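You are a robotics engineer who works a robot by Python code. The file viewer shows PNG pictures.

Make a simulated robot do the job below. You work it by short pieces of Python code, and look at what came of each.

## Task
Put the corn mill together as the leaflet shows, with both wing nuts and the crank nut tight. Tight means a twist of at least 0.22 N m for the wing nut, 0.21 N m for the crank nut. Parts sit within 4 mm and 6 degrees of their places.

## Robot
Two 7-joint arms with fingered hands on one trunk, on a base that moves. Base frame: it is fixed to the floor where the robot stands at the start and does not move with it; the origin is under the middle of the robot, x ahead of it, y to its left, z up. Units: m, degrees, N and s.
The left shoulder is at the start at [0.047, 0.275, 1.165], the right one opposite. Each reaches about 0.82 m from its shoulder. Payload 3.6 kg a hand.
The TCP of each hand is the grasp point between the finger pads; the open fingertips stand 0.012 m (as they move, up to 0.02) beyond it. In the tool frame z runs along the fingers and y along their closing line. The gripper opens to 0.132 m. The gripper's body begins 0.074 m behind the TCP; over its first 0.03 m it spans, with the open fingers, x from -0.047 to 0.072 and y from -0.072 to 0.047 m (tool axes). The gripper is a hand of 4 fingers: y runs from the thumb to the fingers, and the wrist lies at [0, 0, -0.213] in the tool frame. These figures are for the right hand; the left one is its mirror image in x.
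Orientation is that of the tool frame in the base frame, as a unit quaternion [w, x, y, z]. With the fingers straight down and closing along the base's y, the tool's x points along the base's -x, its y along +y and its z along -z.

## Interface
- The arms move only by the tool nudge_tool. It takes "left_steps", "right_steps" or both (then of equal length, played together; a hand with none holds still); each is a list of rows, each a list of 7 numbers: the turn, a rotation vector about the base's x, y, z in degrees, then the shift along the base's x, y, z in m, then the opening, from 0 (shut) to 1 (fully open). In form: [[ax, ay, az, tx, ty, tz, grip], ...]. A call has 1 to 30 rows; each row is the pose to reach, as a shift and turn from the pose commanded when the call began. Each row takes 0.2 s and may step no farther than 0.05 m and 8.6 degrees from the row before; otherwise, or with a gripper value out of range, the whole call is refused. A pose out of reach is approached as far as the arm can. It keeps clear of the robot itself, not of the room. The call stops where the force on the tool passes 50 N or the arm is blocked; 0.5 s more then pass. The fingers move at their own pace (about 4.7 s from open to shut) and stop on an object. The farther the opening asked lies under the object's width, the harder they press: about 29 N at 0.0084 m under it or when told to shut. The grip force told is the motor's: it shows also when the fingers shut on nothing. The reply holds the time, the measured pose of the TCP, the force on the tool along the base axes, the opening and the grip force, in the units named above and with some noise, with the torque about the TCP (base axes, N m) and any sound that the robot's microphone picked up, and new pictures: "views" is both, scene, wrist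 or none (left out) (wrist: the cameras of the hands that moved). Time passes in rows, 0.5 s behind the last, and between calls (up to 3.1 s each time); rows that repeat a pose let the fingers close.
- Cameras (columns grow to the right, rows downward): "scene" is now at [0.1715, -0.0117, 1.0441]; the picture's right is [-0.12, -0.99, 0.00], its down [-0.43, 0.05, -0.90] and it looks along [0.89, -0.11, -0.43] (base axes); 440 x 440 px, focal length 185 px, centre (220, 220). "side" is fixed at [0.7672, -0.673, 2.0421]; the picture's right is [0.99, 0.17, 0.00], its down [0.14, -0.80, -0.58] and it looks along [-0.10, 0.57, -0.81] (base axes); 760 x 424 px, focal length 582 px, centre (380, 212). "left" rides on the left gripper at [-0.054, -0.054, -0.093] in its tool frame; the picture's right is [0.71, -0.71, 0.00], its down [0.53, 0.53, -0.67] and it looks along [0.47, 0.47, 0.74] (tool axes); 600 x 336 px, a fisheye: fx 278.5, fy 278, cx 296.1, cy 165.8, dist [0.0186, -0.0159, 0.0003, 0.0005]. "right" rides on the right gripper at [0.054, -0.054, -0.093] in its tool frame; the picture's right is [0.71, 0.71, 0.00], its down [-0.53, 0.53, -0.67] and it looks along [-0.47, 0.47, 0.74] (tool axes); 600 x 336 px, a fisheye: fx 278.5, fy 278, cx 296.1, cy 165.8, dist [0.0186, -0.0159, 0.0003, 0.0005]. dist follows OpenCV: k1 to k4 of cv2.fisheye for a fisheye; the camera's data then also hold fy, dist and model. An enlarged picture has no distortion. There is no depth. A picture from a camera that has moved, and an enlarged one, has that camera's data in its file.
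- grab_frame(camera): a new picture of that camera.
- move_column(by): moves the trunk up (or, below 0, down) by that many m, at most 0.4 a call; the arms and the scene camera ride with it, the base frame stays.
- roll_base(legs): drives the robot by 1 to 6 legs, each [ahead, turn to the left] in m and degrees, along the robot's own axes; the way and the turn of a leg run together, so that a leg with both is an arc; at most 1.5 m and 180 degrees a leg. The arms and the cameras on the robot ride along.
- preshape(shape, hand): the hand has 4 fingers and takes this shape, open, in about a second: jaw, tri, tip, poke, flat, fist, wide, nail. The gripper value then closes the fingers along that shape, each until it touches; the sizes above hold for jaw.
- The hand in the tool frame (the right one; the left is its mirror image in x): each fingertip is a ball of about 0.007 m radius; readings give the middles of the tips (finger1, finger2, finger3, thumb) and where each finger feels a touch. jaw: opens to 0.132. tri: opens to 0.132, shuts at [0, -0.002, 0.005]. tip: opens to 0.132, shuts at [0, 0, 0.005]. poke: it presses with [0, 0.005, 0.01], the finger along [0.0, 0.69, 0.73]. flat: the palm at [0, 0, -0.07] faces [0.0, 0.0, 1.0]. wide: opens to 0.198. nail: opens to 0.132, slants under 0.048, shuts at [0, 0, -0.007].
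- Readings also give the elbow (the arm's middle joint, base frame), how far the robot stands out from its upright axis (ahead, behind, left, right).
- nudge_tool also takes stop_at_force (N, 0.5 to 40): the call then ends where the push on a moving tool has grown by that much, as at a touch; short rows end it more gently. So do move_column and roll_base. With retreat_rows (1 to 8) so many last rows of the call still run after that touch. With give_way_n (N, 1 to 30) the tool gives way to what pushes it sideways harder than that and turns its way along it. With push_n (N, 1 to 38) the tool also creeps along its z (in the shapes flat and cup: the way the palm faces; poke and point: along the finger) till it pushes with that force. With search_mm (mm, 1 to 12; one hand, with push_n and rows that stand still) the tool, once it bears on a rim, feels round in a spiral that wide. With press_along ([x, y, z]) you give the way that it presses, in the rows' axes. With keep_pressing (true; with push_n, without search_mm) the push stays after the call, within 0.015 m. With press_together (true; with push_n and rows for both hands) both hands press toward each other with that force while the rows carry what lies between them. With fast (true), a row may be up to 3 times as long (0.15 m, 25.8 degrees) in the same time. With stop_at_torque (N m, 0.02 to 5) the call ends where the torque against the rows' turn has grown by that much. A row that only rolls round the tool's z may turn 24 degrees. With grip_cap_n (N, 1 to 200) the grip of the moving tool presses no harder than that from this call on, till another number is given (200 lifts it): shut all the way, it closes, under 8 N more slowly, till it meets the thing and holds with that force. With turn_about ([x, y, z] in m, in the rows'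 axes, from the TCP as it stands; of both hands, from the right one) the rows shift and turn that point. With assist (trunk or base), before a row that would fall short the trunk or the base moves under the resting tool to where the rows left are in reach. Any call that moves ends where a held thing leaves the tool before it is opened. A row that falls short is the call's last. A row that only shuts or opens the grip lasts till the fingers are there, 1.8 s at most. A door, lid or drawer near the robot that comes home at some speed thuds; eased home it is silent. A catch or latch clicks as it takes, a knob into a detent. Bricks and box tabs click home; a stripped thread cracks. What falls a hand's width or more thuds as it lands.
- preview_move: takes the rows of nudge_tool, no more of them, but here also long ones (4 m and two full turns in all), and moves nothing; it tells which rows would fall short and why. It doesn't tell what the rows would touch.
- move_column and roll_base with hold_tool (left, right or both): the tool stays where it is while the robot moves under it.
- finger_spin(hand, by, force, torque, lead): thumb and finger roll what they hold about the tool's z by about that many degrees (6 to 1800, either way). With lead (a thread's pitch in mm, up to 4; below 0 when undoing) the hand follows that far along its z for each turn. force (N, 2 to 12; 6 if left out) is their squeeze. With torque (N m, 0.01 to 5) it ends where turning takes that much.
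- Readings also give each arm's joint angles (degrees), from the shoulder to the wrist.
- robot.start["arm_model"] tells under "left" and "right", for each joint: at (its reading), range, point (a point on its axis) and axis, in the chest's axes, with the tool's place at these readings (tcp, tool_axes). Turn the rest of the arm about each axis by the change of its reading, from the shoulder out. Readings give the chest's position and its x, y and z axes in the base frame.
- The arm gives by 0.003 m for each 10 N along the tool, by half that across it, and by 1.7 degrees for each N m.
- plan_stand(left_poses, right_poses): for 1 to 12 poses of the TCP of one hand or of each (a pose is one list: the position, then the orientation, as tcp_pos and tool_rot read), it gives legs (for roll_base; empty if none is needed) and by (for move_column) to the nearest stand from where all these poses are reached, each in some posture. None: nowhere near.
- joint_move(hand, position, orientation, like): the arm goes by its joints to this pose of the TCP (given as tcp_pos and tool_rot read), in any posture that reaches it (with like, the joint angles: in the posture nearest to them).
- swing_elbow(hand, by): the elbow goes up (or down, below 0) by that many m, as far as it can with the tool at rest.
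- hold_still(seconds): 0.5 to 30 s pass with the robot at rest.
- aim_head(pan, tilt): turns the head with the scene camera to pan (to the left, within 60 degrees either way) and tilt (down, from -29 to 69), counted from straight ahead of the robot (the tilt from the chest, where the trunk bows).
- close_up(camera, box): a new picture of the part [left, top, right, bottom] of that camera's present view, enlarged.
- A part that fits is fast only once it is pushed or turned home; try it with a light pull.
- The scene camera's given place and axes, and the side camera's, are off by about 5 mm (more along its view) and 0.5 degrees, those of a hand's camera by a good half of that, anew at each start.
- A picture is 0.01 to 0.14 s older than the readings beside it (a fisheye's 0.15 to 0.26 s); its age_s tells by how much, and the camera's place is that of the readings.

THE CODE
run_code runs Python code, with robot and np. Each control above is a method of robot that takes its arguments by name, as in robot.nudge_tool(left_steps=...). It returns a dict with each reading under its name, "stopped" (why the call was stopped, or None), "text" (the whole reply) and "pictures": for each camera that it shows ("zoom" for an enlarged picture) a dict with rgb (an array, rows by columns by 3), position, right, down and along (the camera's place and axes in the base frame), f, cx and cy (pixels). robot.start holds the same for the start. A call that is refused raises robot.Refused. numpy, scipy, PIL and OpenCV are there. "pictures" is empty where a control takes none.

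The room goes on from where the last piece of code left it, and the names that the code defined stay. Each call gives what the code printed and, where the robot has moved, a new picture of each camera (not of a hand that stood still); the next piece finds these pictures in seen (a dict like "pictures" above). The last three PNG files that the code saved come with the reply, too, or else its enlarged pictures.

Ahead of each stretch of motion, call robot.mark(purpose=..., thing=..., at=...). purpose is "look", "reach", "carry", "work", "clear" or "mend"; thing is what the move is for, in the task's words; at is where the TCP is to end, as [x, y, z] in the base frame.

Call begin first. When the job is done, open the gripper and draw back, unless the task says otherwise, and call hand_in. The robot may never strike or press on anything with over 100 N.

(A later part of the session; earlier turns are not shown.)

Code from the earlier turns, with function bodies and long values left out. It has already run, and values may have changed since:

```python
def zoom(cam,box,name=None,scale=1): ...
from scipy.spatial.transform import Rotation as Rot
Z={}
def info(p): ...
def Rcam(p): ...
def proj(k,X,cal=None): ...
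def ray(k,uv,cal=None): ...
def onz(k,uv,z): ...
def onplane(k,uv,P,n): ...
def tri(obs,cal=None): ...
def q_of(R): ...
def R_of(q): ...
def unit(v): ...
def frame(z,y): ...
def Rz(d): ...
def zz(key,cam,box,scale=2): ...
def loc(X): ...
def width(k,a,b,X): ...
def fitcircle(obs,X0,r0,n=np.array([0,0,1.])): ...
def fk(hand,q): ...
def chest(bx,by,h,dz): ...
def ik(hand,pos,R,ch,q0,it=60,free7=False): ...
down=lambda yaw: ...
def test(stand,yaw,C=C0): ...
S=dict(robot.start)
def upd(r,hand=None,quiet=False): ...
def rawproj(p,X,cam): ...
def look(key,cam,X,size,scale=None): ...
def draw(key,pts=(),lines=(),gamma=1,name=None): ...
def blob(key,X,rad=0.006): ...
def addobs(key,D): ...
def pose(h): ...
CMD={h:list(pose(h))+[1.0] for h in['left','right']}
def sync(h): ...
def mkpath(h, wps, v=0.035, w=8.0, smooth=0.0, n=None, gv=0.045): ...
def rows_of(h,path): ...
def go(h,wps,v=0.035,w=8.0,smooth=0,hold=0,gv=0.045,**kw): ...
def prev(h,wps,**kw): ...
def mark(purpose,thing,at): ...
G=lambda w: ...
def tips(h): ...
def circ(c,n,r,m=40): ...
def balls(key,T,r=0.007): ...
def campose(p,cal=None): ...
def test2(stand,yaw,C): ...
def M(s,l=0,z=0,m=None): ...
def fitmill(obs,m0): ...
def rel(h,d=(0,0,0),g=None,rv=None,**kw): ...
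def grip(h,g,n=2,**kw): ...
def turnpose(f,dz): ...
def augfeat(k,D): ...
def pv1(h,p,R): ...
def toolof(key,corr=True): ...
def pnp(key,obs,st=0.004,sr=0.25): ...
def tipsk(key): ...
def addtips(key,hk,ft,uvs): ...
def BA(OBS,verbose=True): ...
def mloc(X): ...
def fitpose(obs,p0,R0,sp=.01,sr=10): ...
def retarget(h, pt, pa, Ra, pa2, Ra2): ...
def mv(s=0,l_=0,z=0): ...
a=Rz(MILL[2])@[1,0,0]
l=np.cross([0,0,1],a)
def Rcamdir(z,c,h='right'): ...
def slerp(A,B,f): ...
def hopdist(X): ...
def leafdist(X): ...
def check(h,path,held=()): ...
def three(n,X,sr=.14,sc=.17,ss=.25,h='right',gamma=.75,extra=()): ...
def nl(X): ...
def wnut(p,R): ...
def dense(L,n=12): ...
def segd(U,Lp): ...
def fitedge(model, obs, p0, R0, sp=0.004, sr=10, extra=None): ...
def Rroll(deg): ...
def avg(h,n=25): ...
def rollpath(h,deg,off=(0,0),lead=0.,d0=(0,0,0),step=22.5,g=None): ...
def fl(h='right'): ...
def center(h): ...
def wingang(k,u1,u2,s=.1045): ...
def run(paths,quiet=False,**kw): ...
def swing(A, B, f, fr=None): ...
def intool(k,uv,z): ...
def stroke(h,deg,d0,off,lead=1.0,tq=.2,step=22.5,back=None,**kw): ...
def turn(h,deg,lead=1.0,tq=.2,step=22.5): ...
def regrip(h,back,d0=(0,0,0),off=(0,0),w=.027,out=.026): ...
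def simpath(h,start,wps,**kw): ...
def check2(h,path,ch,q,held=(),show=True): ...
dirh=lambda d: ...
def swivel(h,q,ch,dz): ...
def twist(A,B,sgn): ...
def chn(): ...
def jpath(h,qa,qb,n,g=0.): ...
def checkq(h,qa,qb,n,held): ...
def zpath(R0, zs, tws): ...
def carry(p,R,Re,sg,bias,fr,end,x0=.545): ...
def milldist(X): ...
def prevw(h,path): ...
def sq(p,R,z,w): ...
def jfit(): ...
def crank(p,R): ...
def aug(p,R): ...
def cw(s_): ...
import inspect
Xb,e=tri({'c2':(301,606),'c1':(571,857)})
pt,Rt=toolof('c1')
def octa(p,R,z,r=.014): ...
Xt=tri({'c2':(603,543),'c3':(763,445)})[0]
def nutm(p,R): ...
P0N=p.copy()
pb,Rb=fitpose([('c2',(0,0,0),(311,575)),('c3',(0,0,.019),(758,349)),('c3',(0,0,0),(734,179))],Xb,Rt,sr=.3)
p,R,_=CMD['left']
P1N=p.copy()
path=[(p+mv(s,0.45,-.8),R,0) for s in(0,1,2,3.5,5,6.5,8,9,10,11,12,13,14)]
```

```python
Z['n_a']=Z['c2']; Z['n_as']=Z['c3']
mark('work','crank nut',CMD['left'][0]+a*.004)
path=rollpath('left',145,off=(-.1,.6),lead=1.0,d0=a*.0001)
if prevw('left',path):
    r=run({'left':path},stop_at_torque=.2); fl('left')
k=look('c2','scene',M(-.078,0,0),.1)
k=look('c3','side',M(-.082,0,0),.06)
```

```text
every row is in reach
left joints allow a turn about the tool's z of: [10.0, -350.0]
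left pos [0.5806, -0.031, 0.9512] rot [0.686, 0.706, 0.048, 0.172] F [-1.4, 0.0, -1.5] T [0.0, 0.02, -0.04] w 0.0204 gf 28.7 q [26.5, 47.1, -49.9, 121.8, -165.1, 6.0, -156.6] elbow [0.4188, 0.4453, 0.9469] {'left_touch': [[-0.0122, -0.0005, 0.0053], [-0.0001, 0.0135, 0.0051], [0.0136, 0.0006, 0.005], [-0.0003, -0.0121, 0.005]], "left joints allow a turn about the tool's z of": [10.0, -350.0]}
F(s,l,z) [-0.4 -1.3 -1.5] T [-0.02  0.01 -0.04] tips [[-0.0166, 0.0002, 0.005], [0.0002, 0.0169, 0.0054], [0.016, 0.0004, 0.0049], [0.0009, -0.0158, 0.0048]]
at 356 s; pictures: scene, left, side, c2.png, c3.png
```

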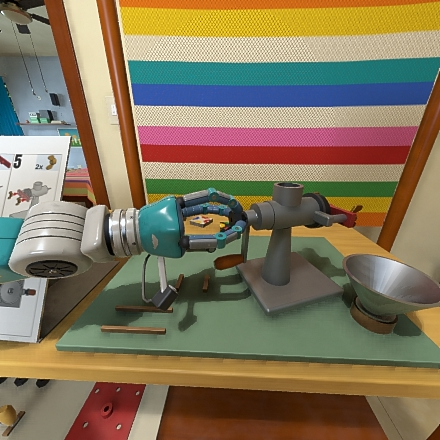

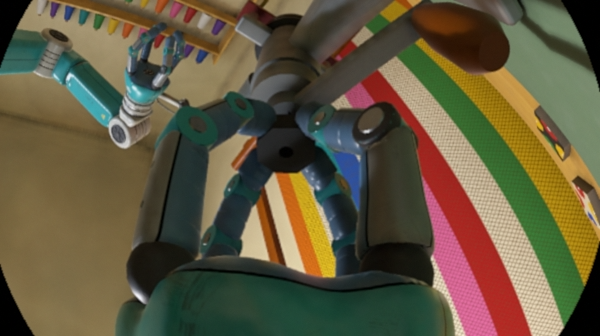

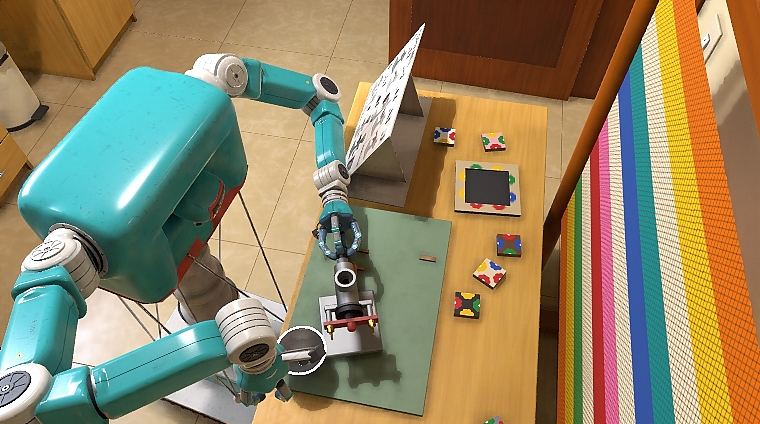

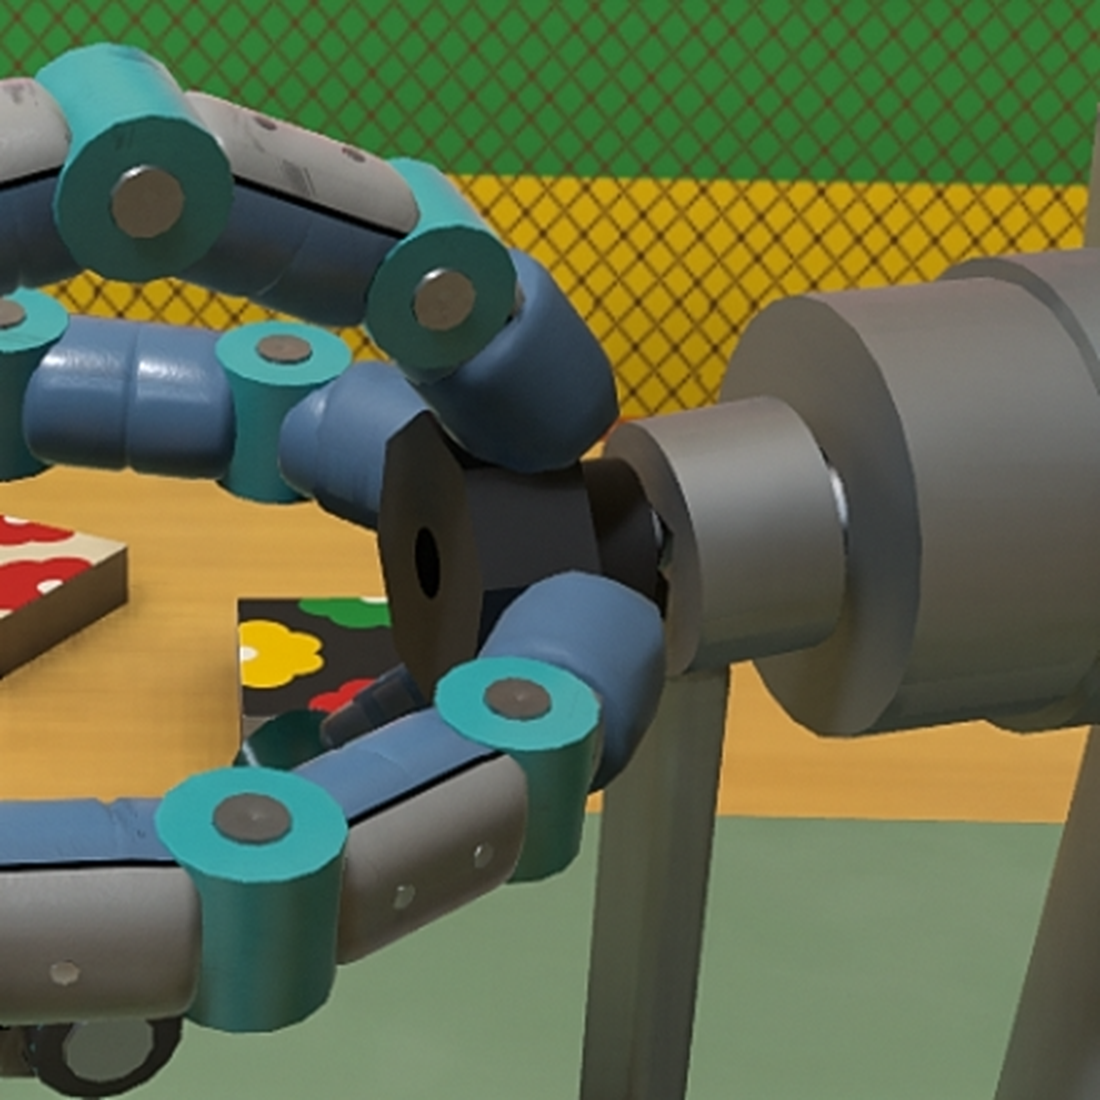

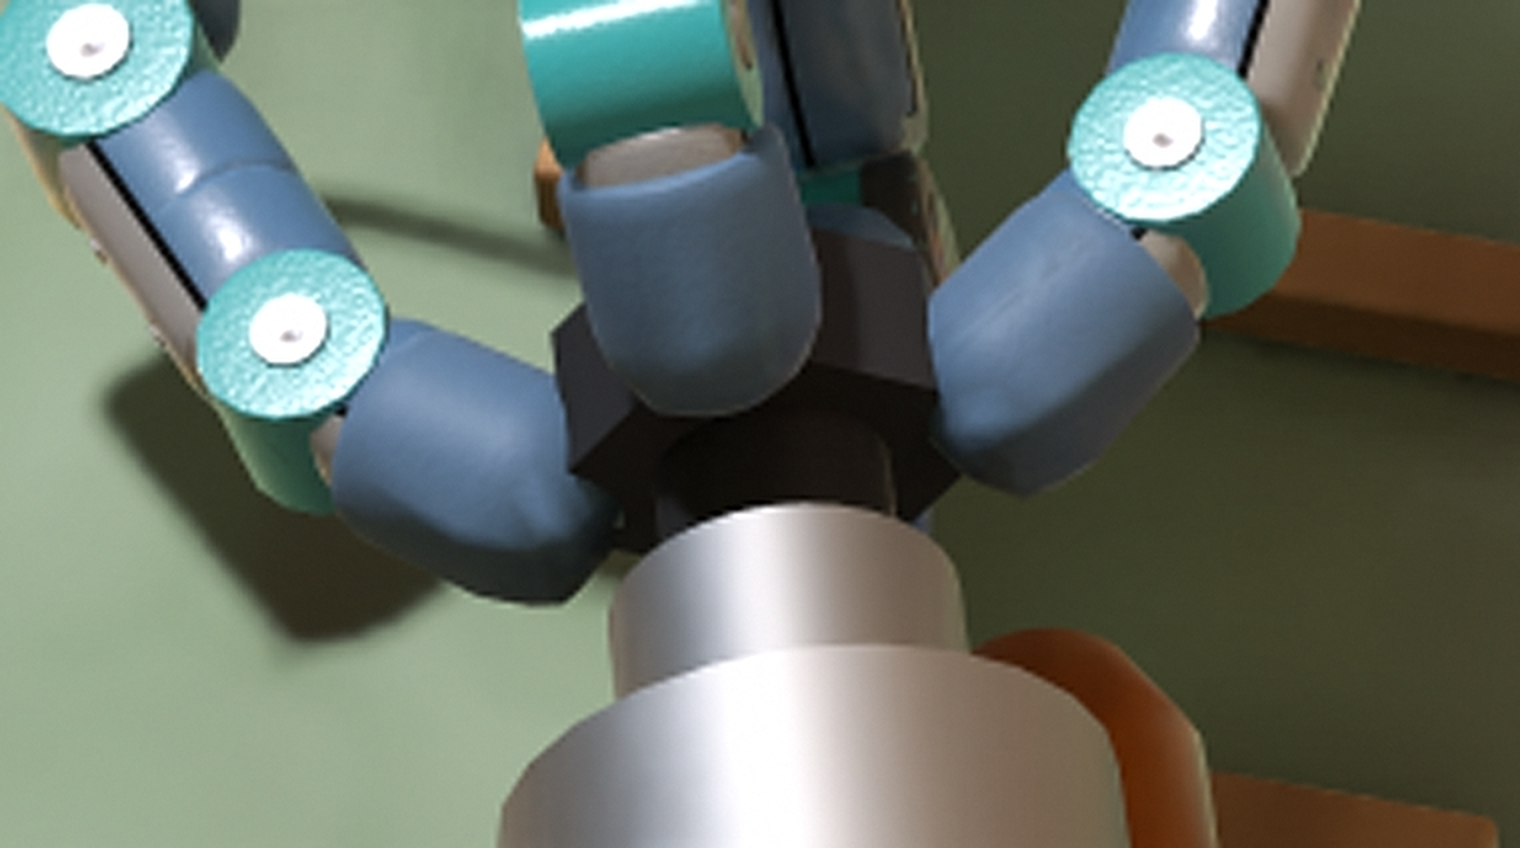

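```python
def backpath(deg,w=.036,d0=(0,0,0),off=(-.1,.6)):
    p,R,_=CMD['left']; return [(p,R,G(w))]+rollpath('left',-deg,off=off,d0=d0,step=23.9,g=G(w))
for d in(315,360,405): prevw('left',backpath(d))
print(CMD['right'],S['right_joint angles'])
ch=chn()
for tilt in(0,10,15):
  for camh in(-72,-162):
    z=unit(np.array([0,0,-1.])*np.cos(np.radians(tilt))+l*np.sin(np.radians(tilt)))
    Rb_=Rcamdir(z,dirh(camh),'right'); pb_=M(-.0655,.068,.02)
    wp=[(M(.08,0,.135),slerp(CMD['right'][1],Rb_,.7) if False else Rb_,G(.0)),(pb_-z*.08,Rb_,0),(pb_,Rb_,0)]
    path=mkpath('right',wp,smooth=2); print(tilt,camh,np.degrees(Rot.from_matrix(Rb_@CMD['right'][1].T).as_rotvec()).round())
    check2('right',path,ch,np.array(S['right_joint angles'])); prevw('right',path)
```

```text
every row is in reach
    every row is in reach
    every row is in reach
[array([ 0.5373, -0.3823,  1.0893]), array([[ 0.8801, -0.4749,  0.0005],
       [-0.4749, -0.88  , -0.0063],
       [ 0.0034,  0.0053, -1.    ]]), np.float64(0.20454545454545453)] [107.8, 75.4, -88.3, 101.7, -66.8, 91.0, -25.9]
0 -72 [  0.  -0. -89.]
19 rows err 0.0 {('hand', 'mill'): (0.015, 18)} 
   q end [111.   9. -99.  55. -60.  77.  77.] min [108.   9. -99.  54. -66.  77. -17.] max [117.  72. -89. 101. -57.  90.  77.] elbow [ 0.45 -0.23  1.24]
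    every row is in reach
0 -162 [   0.   -1. -179.]
30 rows err 0.0001 {('hand', 'mill'): (0.015, 29)} 
   q end [ 116.    8. -109.   55.  -48.   72.  164.] min [ 108.    8. -109.   54.  -67.   72.  -17.] max [124.  74. -89. 101. -46.  90. 164.] elbow [ 0.44 -0.22  1.25]
    every row is in reach
10 -72 [ 10.  -5. -88.]
18 rows err 0.0 {('hand', 'mill'): (0.009, 17)} 
   q end [112.  16. -99.  71. -69.  65.  88.] min [108.  16. -99.  71. -69.  65. -16.] max [118.  73. -89. 101. -65.  89.  88.] elbow [ 0.45 -0.26  1.26]
    every row is in reach
10 -162 [  15.    4. -178.]
30 rows err 0.0002 {('hand', 'mill'): (0.009, 29), ('cam', 'mill'): (0.049, 29)} 
   q end [ 121.   13. -113.   71.  -52.   55.  172.] min [ 108.   13. -113.   71.  -66.   55.  -18.] max [126.  74. -89. 101. -51.  90. 172.] elbow [ 0.43 -0.24  1.29]
    every row is in reach
15 -72 [ 15.  -8. -88.]
19 rows err 0.0 {('hand', 'mill'): (0.006, 18), ('cam', 'mill'): (0.046, 18)} 
   q end [113.  18. -99.  77. -75.  59.  94.] min [108.  18. -99.  77. -75.  59. -17.] max [119.  73. -89. 101. -65.  89.  94.] elbow [ 0.45 -0.28  1.26]
    every row is in reach
15 -162 [  22.    6. -177.]
30 rows err 0.0002 {('hand', 'mill'): (0.006, 29), ('cam', 'mill'): (0.044, 29)} 
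   q end [ 128.   12. -123.   77.  -45.   43.  172.] min [ 108.   12. -123.   77.  -66.   43.  -18.] max [133.  74. -89. 101. -45.  90. 172.] elbow [ 0.42 -0.22  1.32]
    every row is in reach
at 356 s; pictures: scene, side
```

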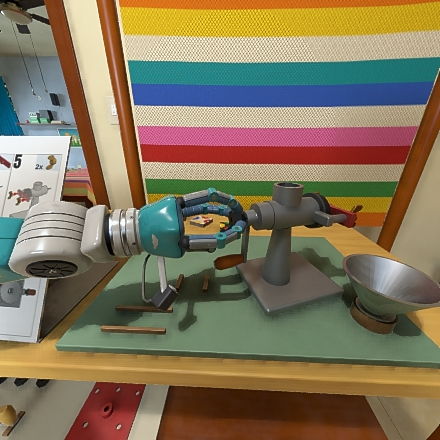

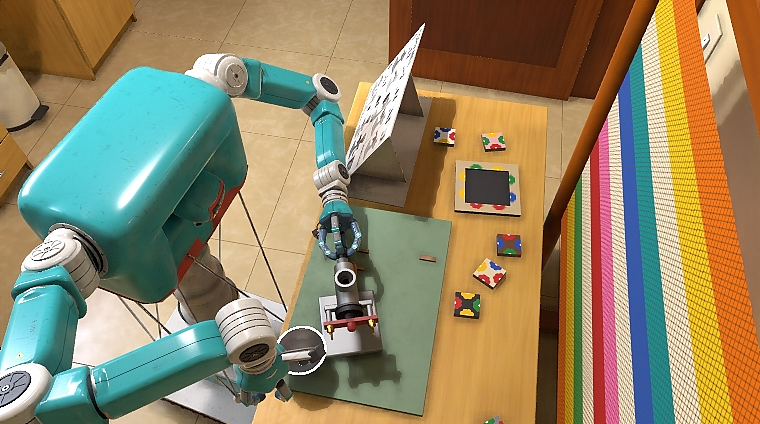

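```python
def fcorr(h='left',kl=.00012,kz=.00015):
    F=np.array(S[h+'_ft_force']); z=CMD[h][1][:,2]; return (F-z*(F@z))*kl+z*(F@z)*kz
def rewind(deg,other=None):
    path=backpath(deg,d0=fcorr(),off=(0,.6))
    P_={'left':path}
    if other: P_['right']=other
    r=run(P_,quiet=True)
    if r['stopped']: print(r['stopped']); return False
    grip('left',0,1); fl('left'); return True
def fwd(deg,tq=.2,step=23.9):
    r=run({'left':rollpath('left',deg,off=center('left')*.6,lead=1.0,d0=fcorr(),step=step)},stop_at_torque=tq); fl('left'); return r
mark('work','crank nut',CMD['left'][0]+a*.001)
if rewind(405):
    k=look('c1','scene',M(-.078,0,0),.1)
    if np.linalg.norm(S['left_ft_force'])<5: r=fwd(405)
k=look('c2','scene',M(-.078,0,0),.1)
k=look('c3','side',M(-.082,0,0),.2)
```

```text
left joints allow a turn about the tool's z of: [360.0, 0.0]
left pos [0.5795, -0.0319, 0.951] rot [0.699, 0.634, 0.316, -0.103] F [0.6, -1.8, 0.0] T [0.03, 0.0, -0.03] w 0.0221 gf 20.3 q [1.5, -9.4, -3.4, 120.3, -115.6, 66.5, 158.1] elbow [0.2542, 0.2206, 0.8332] {'left_mean force': [-0.02, -0.3, 0.17], 'left_touch': [[-0.0124, 0.0004, 0.0039], [-0.0005, 0.0134, 0.0037], [0.0131, 0.0003, 0.0043], [0.0001, -0.0111, 0.0045]], "left joints allow a turn about the tool's z of": [360.0, 0.0]}
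tips [[-0.0178, 0.0, 0.0038], [-0.0007, 0.0165, 0.0041], [0.0155, 0.0001, 0.0032], [0.0001, -0.0162, 0.0055]]
F(s,l,z) [1.9 0.  0. ] T [ 0.01  0.03 -0.03] tips [[-0.0178, 0.0, 0.0038], [-0.0007, 0.0165, 0.0041], [0.0155, 0.0001, 0.0032], [0.0001, -0.0162, 0.0055]]
left joints allow a turn about the tool's z of: [10.0, -350.0]
left pos [0.5823, -0.032, 0.9502] rot [0.684, 0.707, 0.047, 0.174] F [0.4, -1.7, 0.1] T [0.02, 0.02, -0.01] w 0.0219 gf 20.1 q [27.0, 47.0, -50.1, 121.7, -164.7, 6.5, -157.0] elbow [0.4195, 0.4429, 0.9457] {'left_touch': [[-0.0131, -0.0002, 0.0047], [0.0003, 0.0142, 0.0053], [0.0125, 0.0001, 0.0036], [0.0001, -0.0122, 0.0052]], "left joints allow a turn about the tool's z of": [10.0, -350.0]}
F(s,l,z) [ 1.7 -0.1  0.1] T [-0.01  0.03 -0.01] tips [[-0.0171, 0.0009, 0.0047], [-0.0007, 0.0165, 0.0041], [0.0155, 0.0001, 0.0032], [0.0001, -0.0162, 0.0055]]
at 366 s; pictures: scene, side, c1.png, c2.png, c3.png
```

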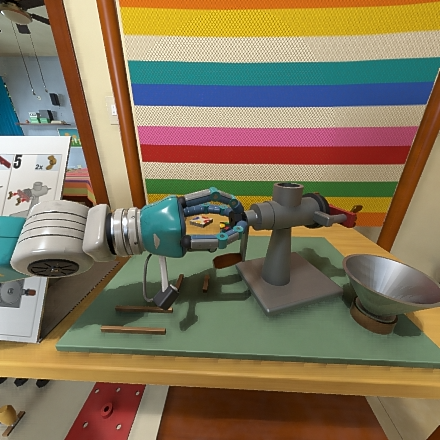

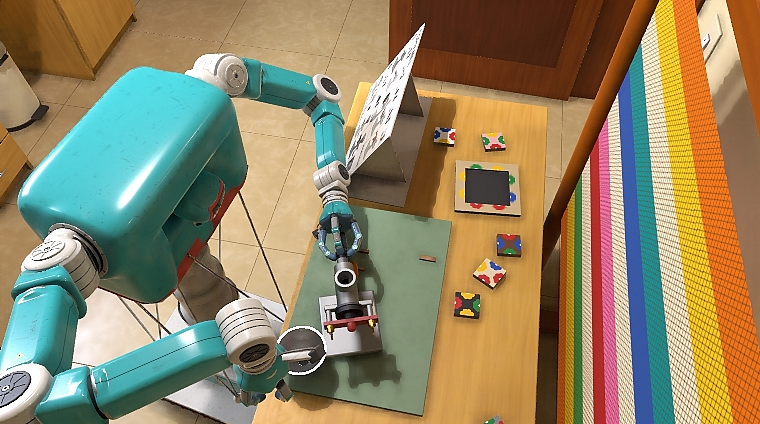

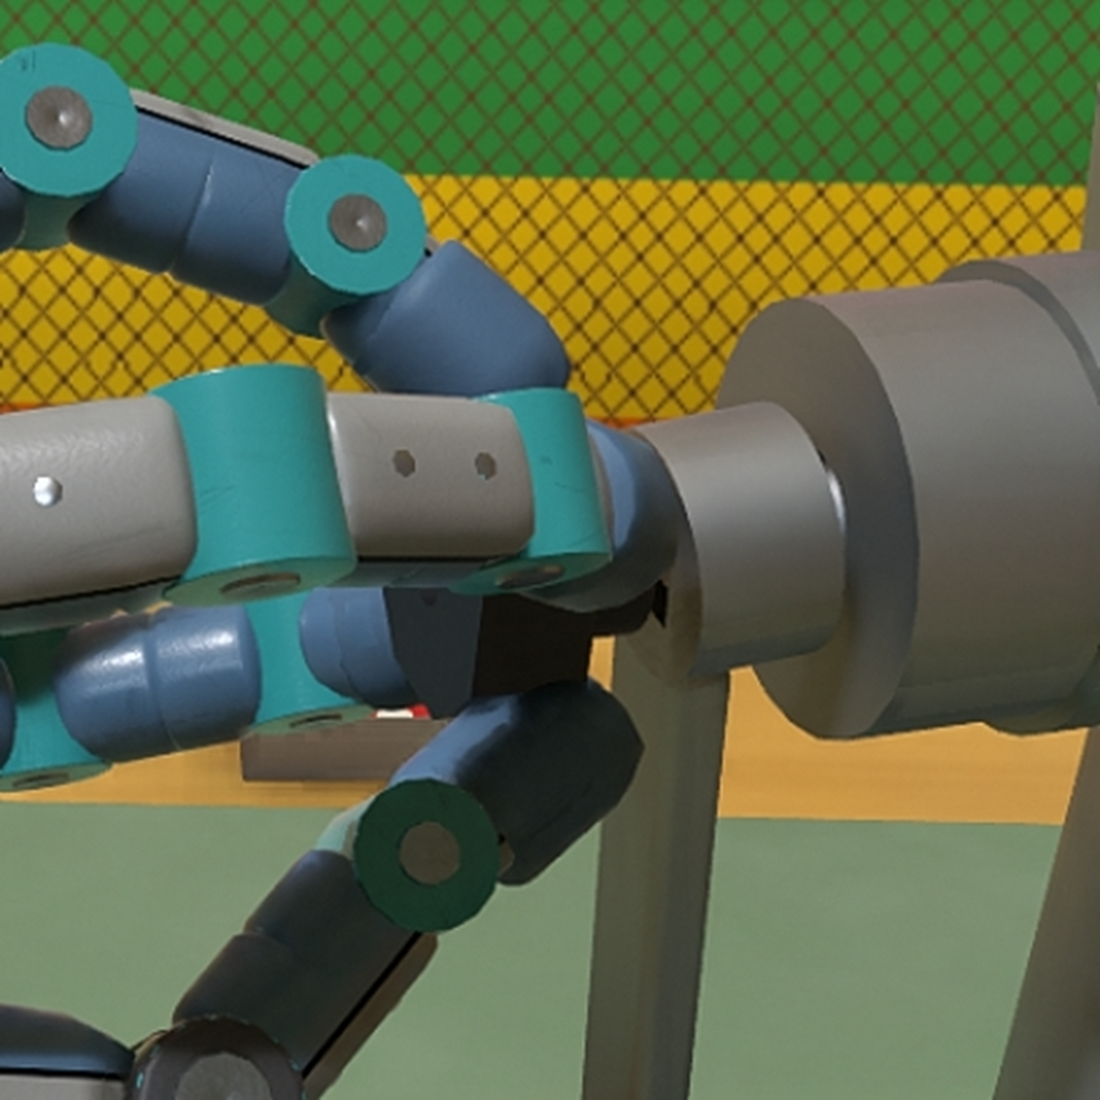

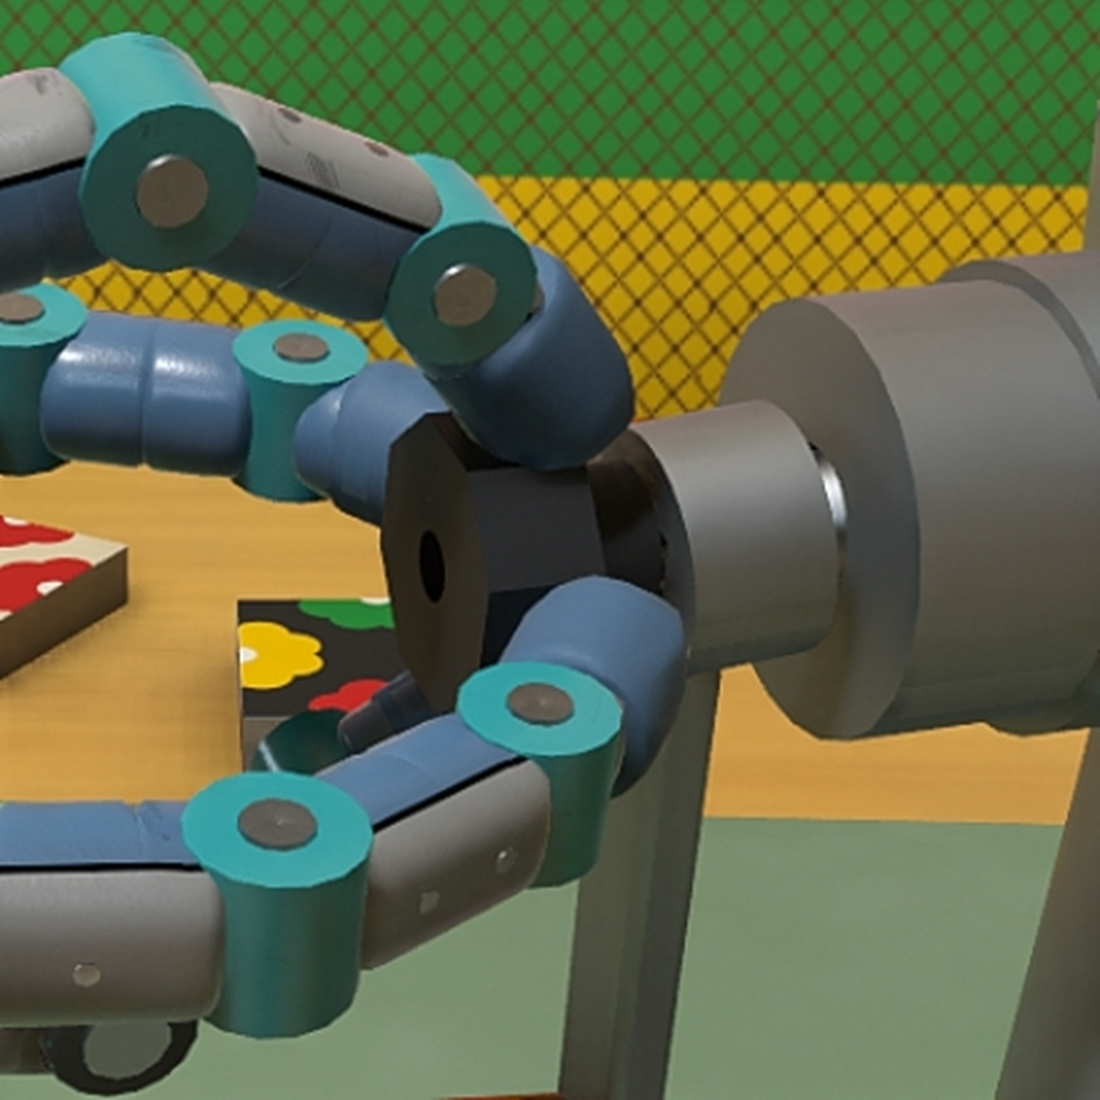

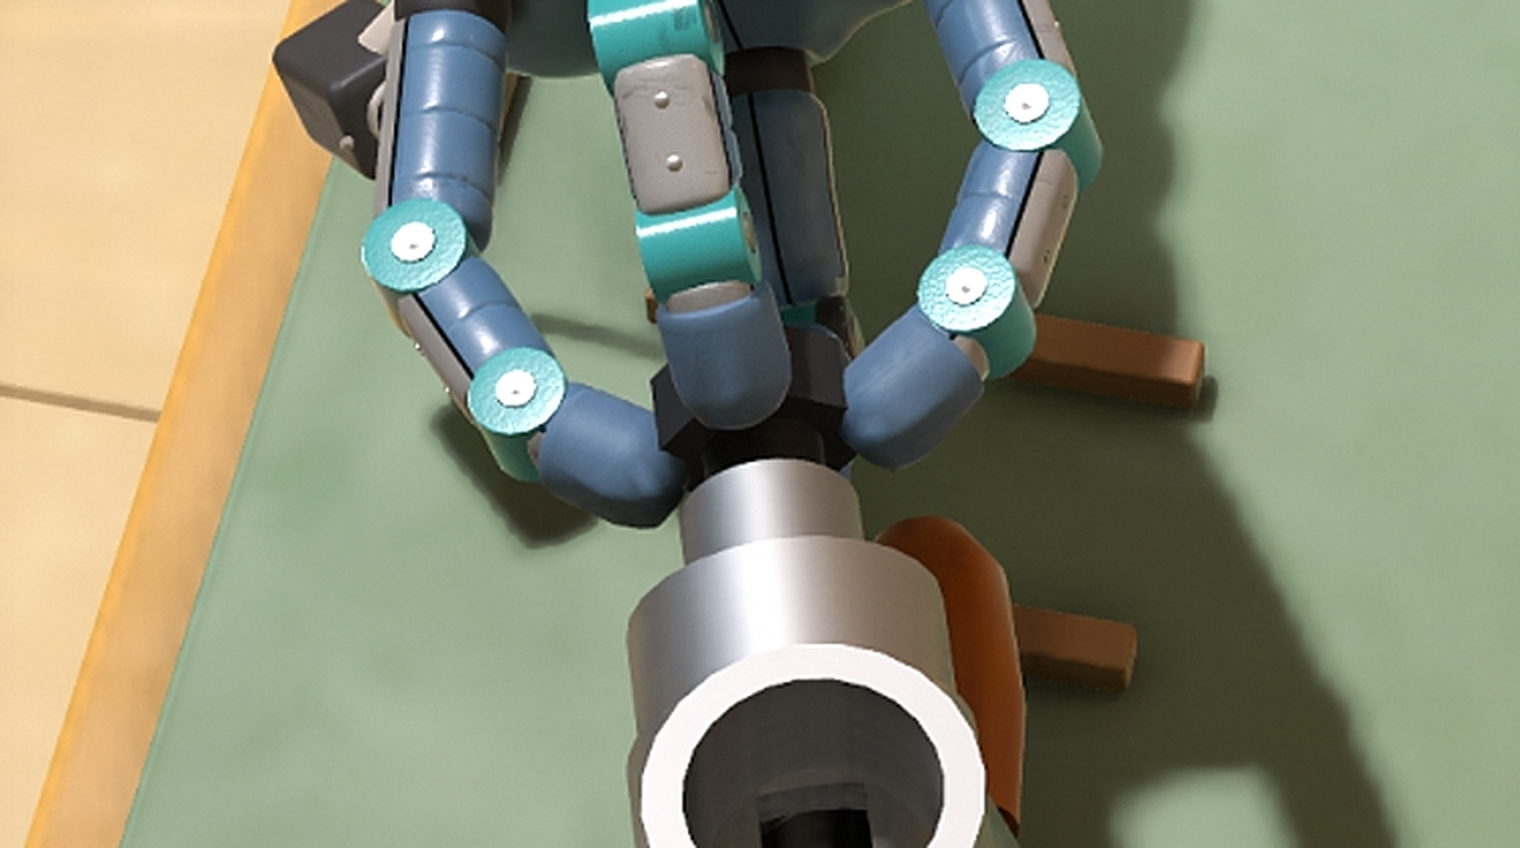

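```python
def rewind(deg,other=None,ds=0):
    path=backpath(deg,d0=fcorr(kz=0)+a*ds/1000,off=(0,.6))
    P_={'left':path}
    if other: P_['right']=other
    r=run(P_,quiet=True)
    if r['stopped']: print(r['stopped']); return False
    grip('left',0,1); fl('left'); return True
mark('work','crank nut',CMD['left'][0]+a*.001)
if rewind(356,ds=-.7):
    if np.linalg.norm(S['left_ft_force'])<5: r=fwd(358)
k=look('c2','scene',M(-.078,0,0),.1)
k=look('c3','side',M(-.082,0,0),.2)
k=look('c1','left',M(-.075,0,0),.06)
```

```text
left joints allow a turn about the tool's z of: [360.0, -10.0]
left pos [0.5813, -0.0316, 0.952] rot [0.68, 0.707, 0.022, 0.194] F [0.9, -1.0, -0.6] T [-0.04, 0.05, 0.02] w 0.0213 gf 20.2 q [1.8, -9.3, -3.1, 120.1, -115.1, 66.7, 108.9] elbow [0.2545, 0.2193, 0.8338] {'left_mean force': [0.13, -0.2, 0.39], 'left_touch': [[-0.0141, -0.0007, 0.0044], [0.0, 0.0135, 0.005], [0.0118, -0.0008, 0.0051], [0.0, -0.0134, 0.0053]], "left joints allow a turn about the tool's z of": [360.0, -10.0]}
tips [[-0.0168, -0.0006, 0.0048], [0.0003, 0.0157, 0.0045], [0.015, 0.0004, 0.0051], [-0.0005, -0.0154, 0.0045]]
F(s,l,z) [ 1.2  0.5 -0.6] T [-0.06 -0.02  0.02] tips [[-0.0168, -0.0006, 0.0048], [0.0003, 0.0157, 0.0045], [0.015, 0.0004, 0.0051], [-0.0005, -0.0154, 0.0045]]
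left joints allow a turn about the tool's z of: [10.0, -350.0]
left pos [0.5808, -0.0316, 0.952] rot [0.681, 0.707, 0.035, 0.185] F [1.9, -1.8, 0.3] T [0.0, 0.03, -0.01] w 0.0213 gf 29.1 q [27.1, 46.9, -50.1, 121.7, -165.1, 6.5, -158.5] elbow [0.4212, 0.4455, 0.9454] {'left_touch': [[-0.0145, 0.0001, 0.0037], [-0.0002, 0.0135, 0.0059], [0.0118, 0.0006, 0.0047], [-0.0008, -0.0128, 0.0049]], "left joints allow a turn about the tool's z of": [10.0, -350.0]}
F(s,l,z) [2.3 1.3 0.3] T [-0.03  0.01 -0.01] tips [[-0.0168, -0.0002, 0.0041], [0.0003, 0.0157, 0.0045], [0.015, 0.0004, 0.0051], [-0.0005, -0.0154, 0.0045]]
at 376 s; pictures: scene, side, c2.png, c3.png, c1.png
```

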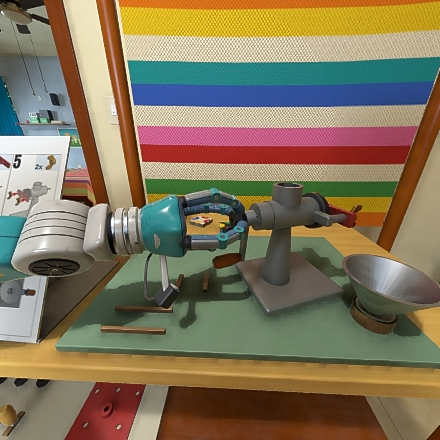

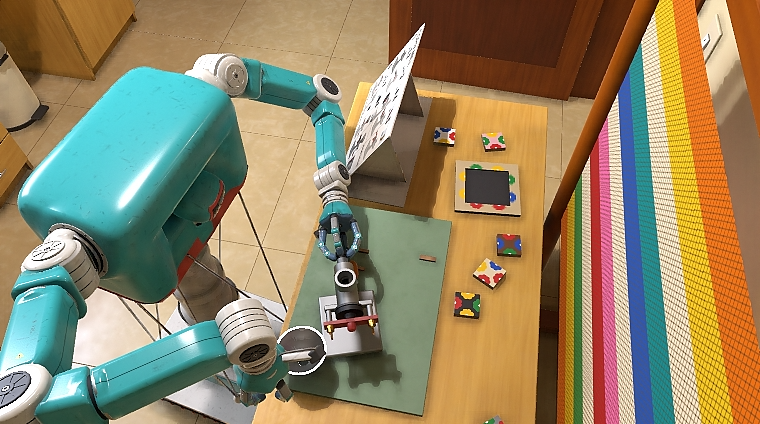

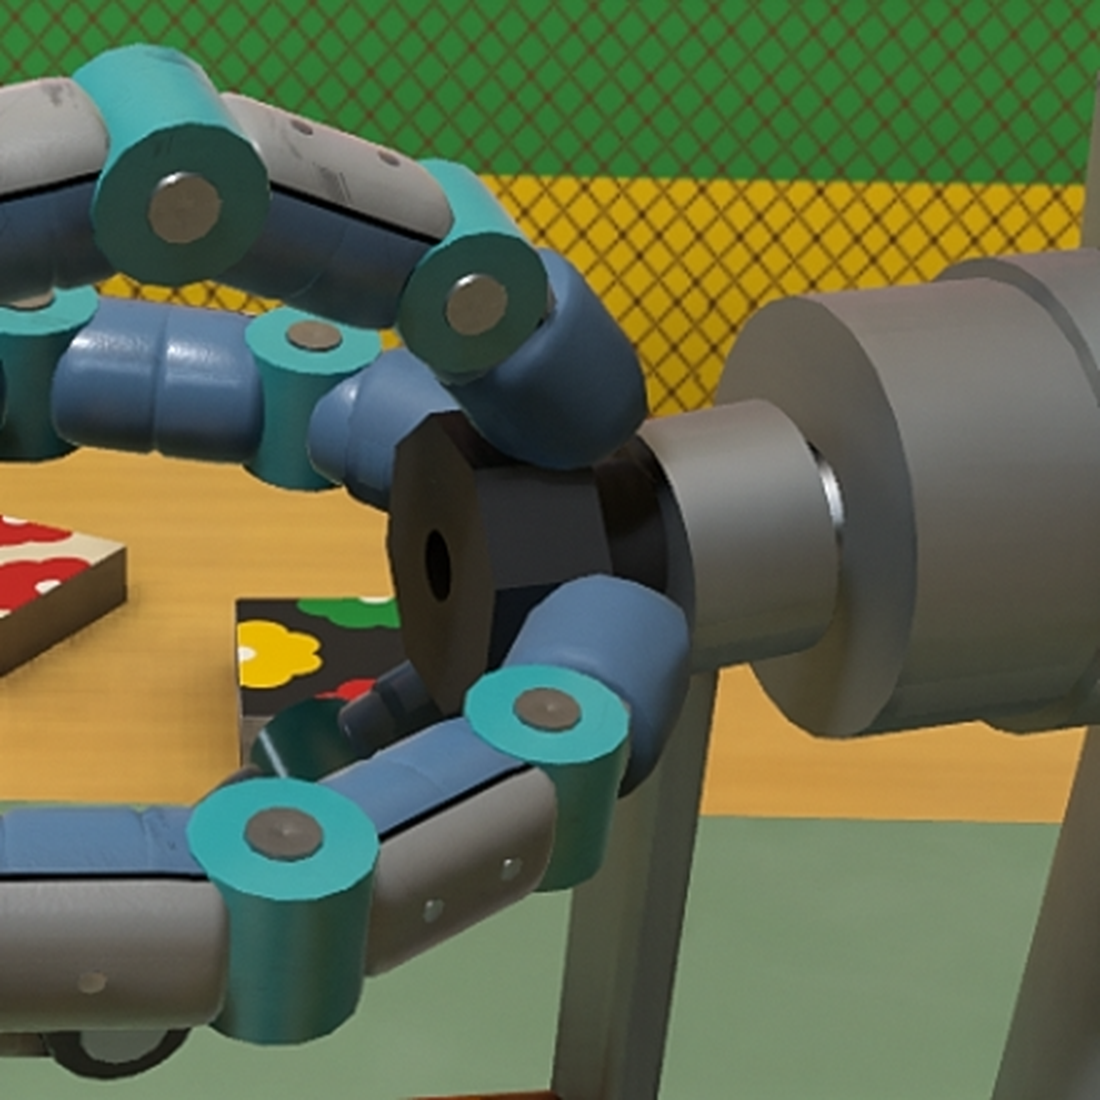

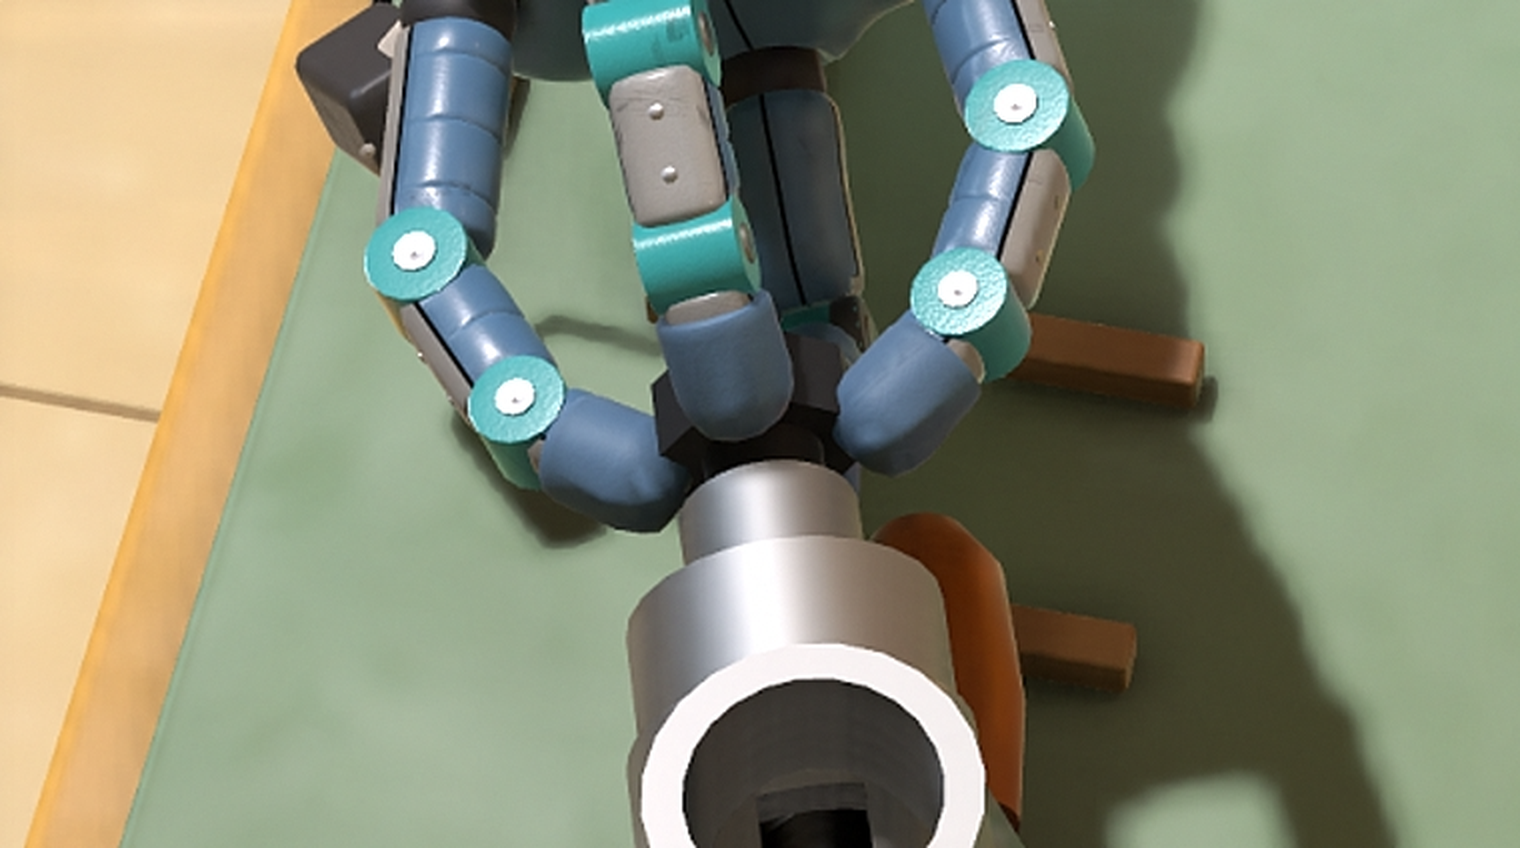

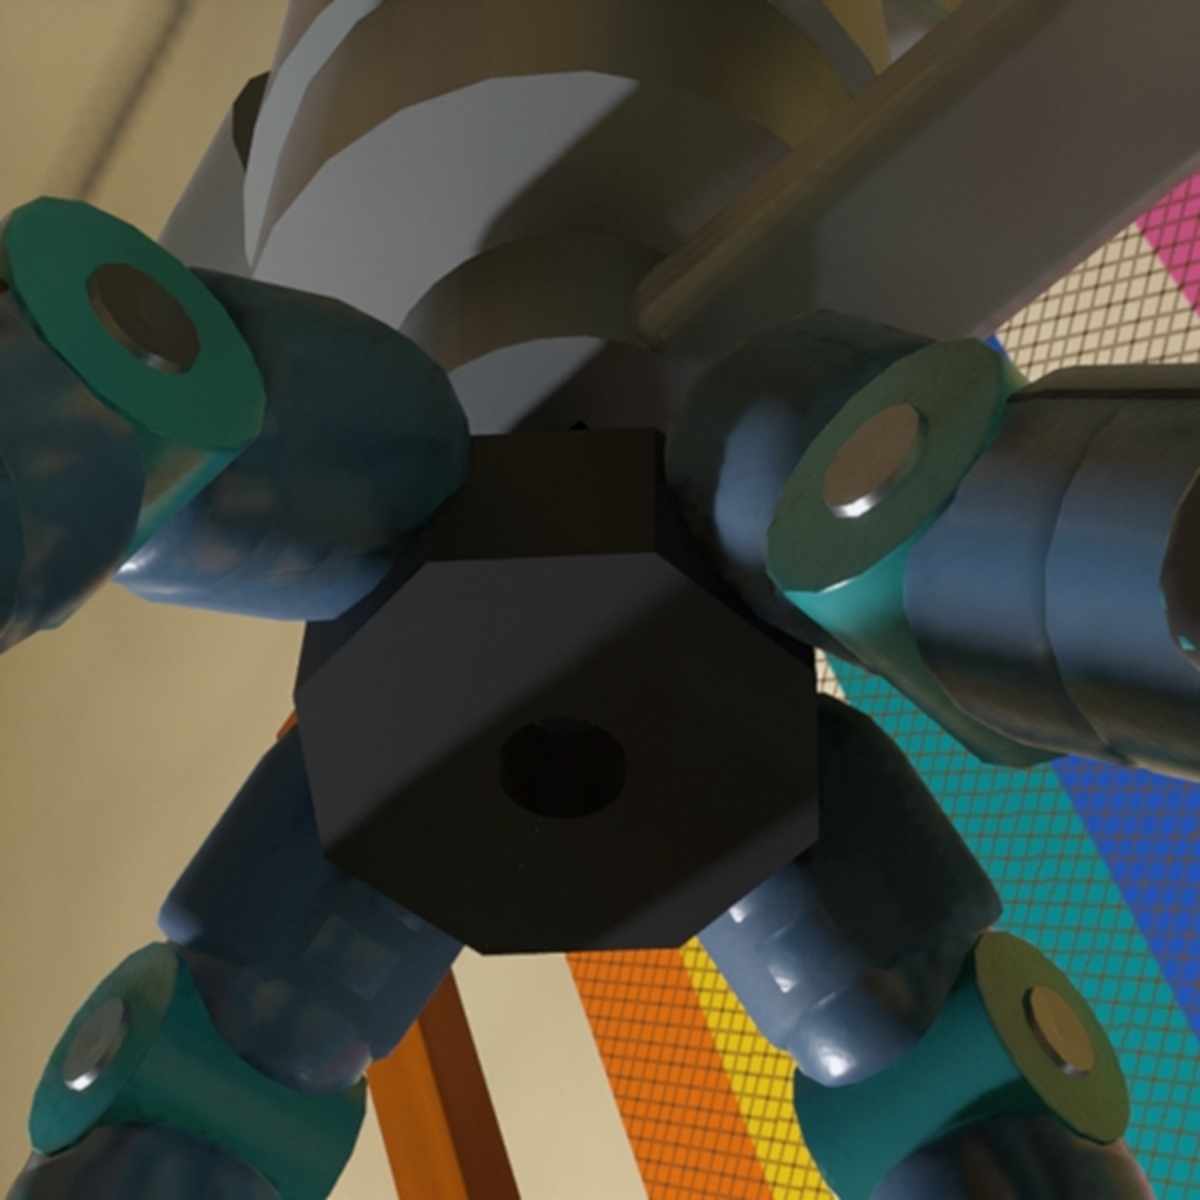

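```python
Rb_=Rcamdir([0,0,-1],l,'right'); pb_=M(-.066,.072,.018)
pr=mkpath('right',[(M(.0,.06,.125),Rb_,0),(M(-.064,.072,.075),Rb_,0),(pb_,Rb_,0)],smooth=2,n=18)
check2('right',pr,chn(),np.array(S['right_joint angles']))
pl=backpath(405)
t=robot.preview_move(left_steps=[[*(CMD['left'][1][:,2]*(-405*i/17)),0,0,0,.27] for i in range(18)],right_steps=rows_of('right',pr))['text'].split('\n')[0]; print(t,len(pl))
if t.startswith('every'):
    mark('reach','crank (to hold it against the crank nut)',pb_)
    ok=rewind(405,other=pr,ds=-.3); print(S['right_tcp_pos'],S['right_ft_force'],S['right_fingertips'])
k=look('c2','scene',M(-.07,.03,0),.22)
k=look('c3','side',M(-.07,.03,0),.3)
k=look('c1','right',M(-.066,.04,0),.14)
```

```text
18 rows err 0.0 {('hand', 'mill'): (0.017, 17)} 
   q end [106.   8. -91.  53. -69.  81. -11.] min [106.   8. -91.  52. -69.  81. -23.] max [112.  71. -87. 101. -65.  90. -11.] elbow [ 0.46 -0.24  1.22]
every row is in reach 18
left joints allow a turn about the tool's z of: [360.0, 0.0]
left pos [0.5807, -0.0337, 0.9515] rot [0.701, 0.639, 0.303, -0.093] F [0.6, -2.8, 0.7] T [0.01, -0.07, 0.02] w 0.025 gf 29.2 q [1.7, -10.3, -2.8, 120.0, -115.7, 67.3, 155.4] elbow [0.2513, 0.214, 0.8336] {'left_mean force': [0.37, -0.65, 0.21], 'left_touch': [[-0.0144, 0.0013, 0.0048], [0.0013, 0.0134, 0.0041], [0.0122, -0.0004, 0.0037], [-0.0013, -0.0131, 0.0037]], "left joints allow a turn about the tool's z of": [360.0, 0.0]}
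tips [[-0.0163, 0.0, 0.0038], [0.0007, 0.0173, 0.0041], [0.0161, 0.0, 0.0038], [0.0001, -0.0166, 0.0042]]
F(s,l,z) [ 2.8 -0.3  0.7] T [ 0.07 -0.01  0.02] tips [[-0.0163, 0.0, 0.0038], [0.0007, 0.0173, 0.0041], [0.0161, 0.0, 0.0038], [0.0001, -0.0166, 0.0042]]
[0.6529, -0.0272, 0.9683] [0.1, -0.5, -0.1] [[0.0074, 0.0004, 0.0053], [-0.0001, 0.0067, 0.0063], [-0.007, -0.0001, 0.0046], [0.0, -0.0064, 0.0058]]
at 382 s; pictures: scene, right, left, side, c2.png, c3.png, c1.png
```

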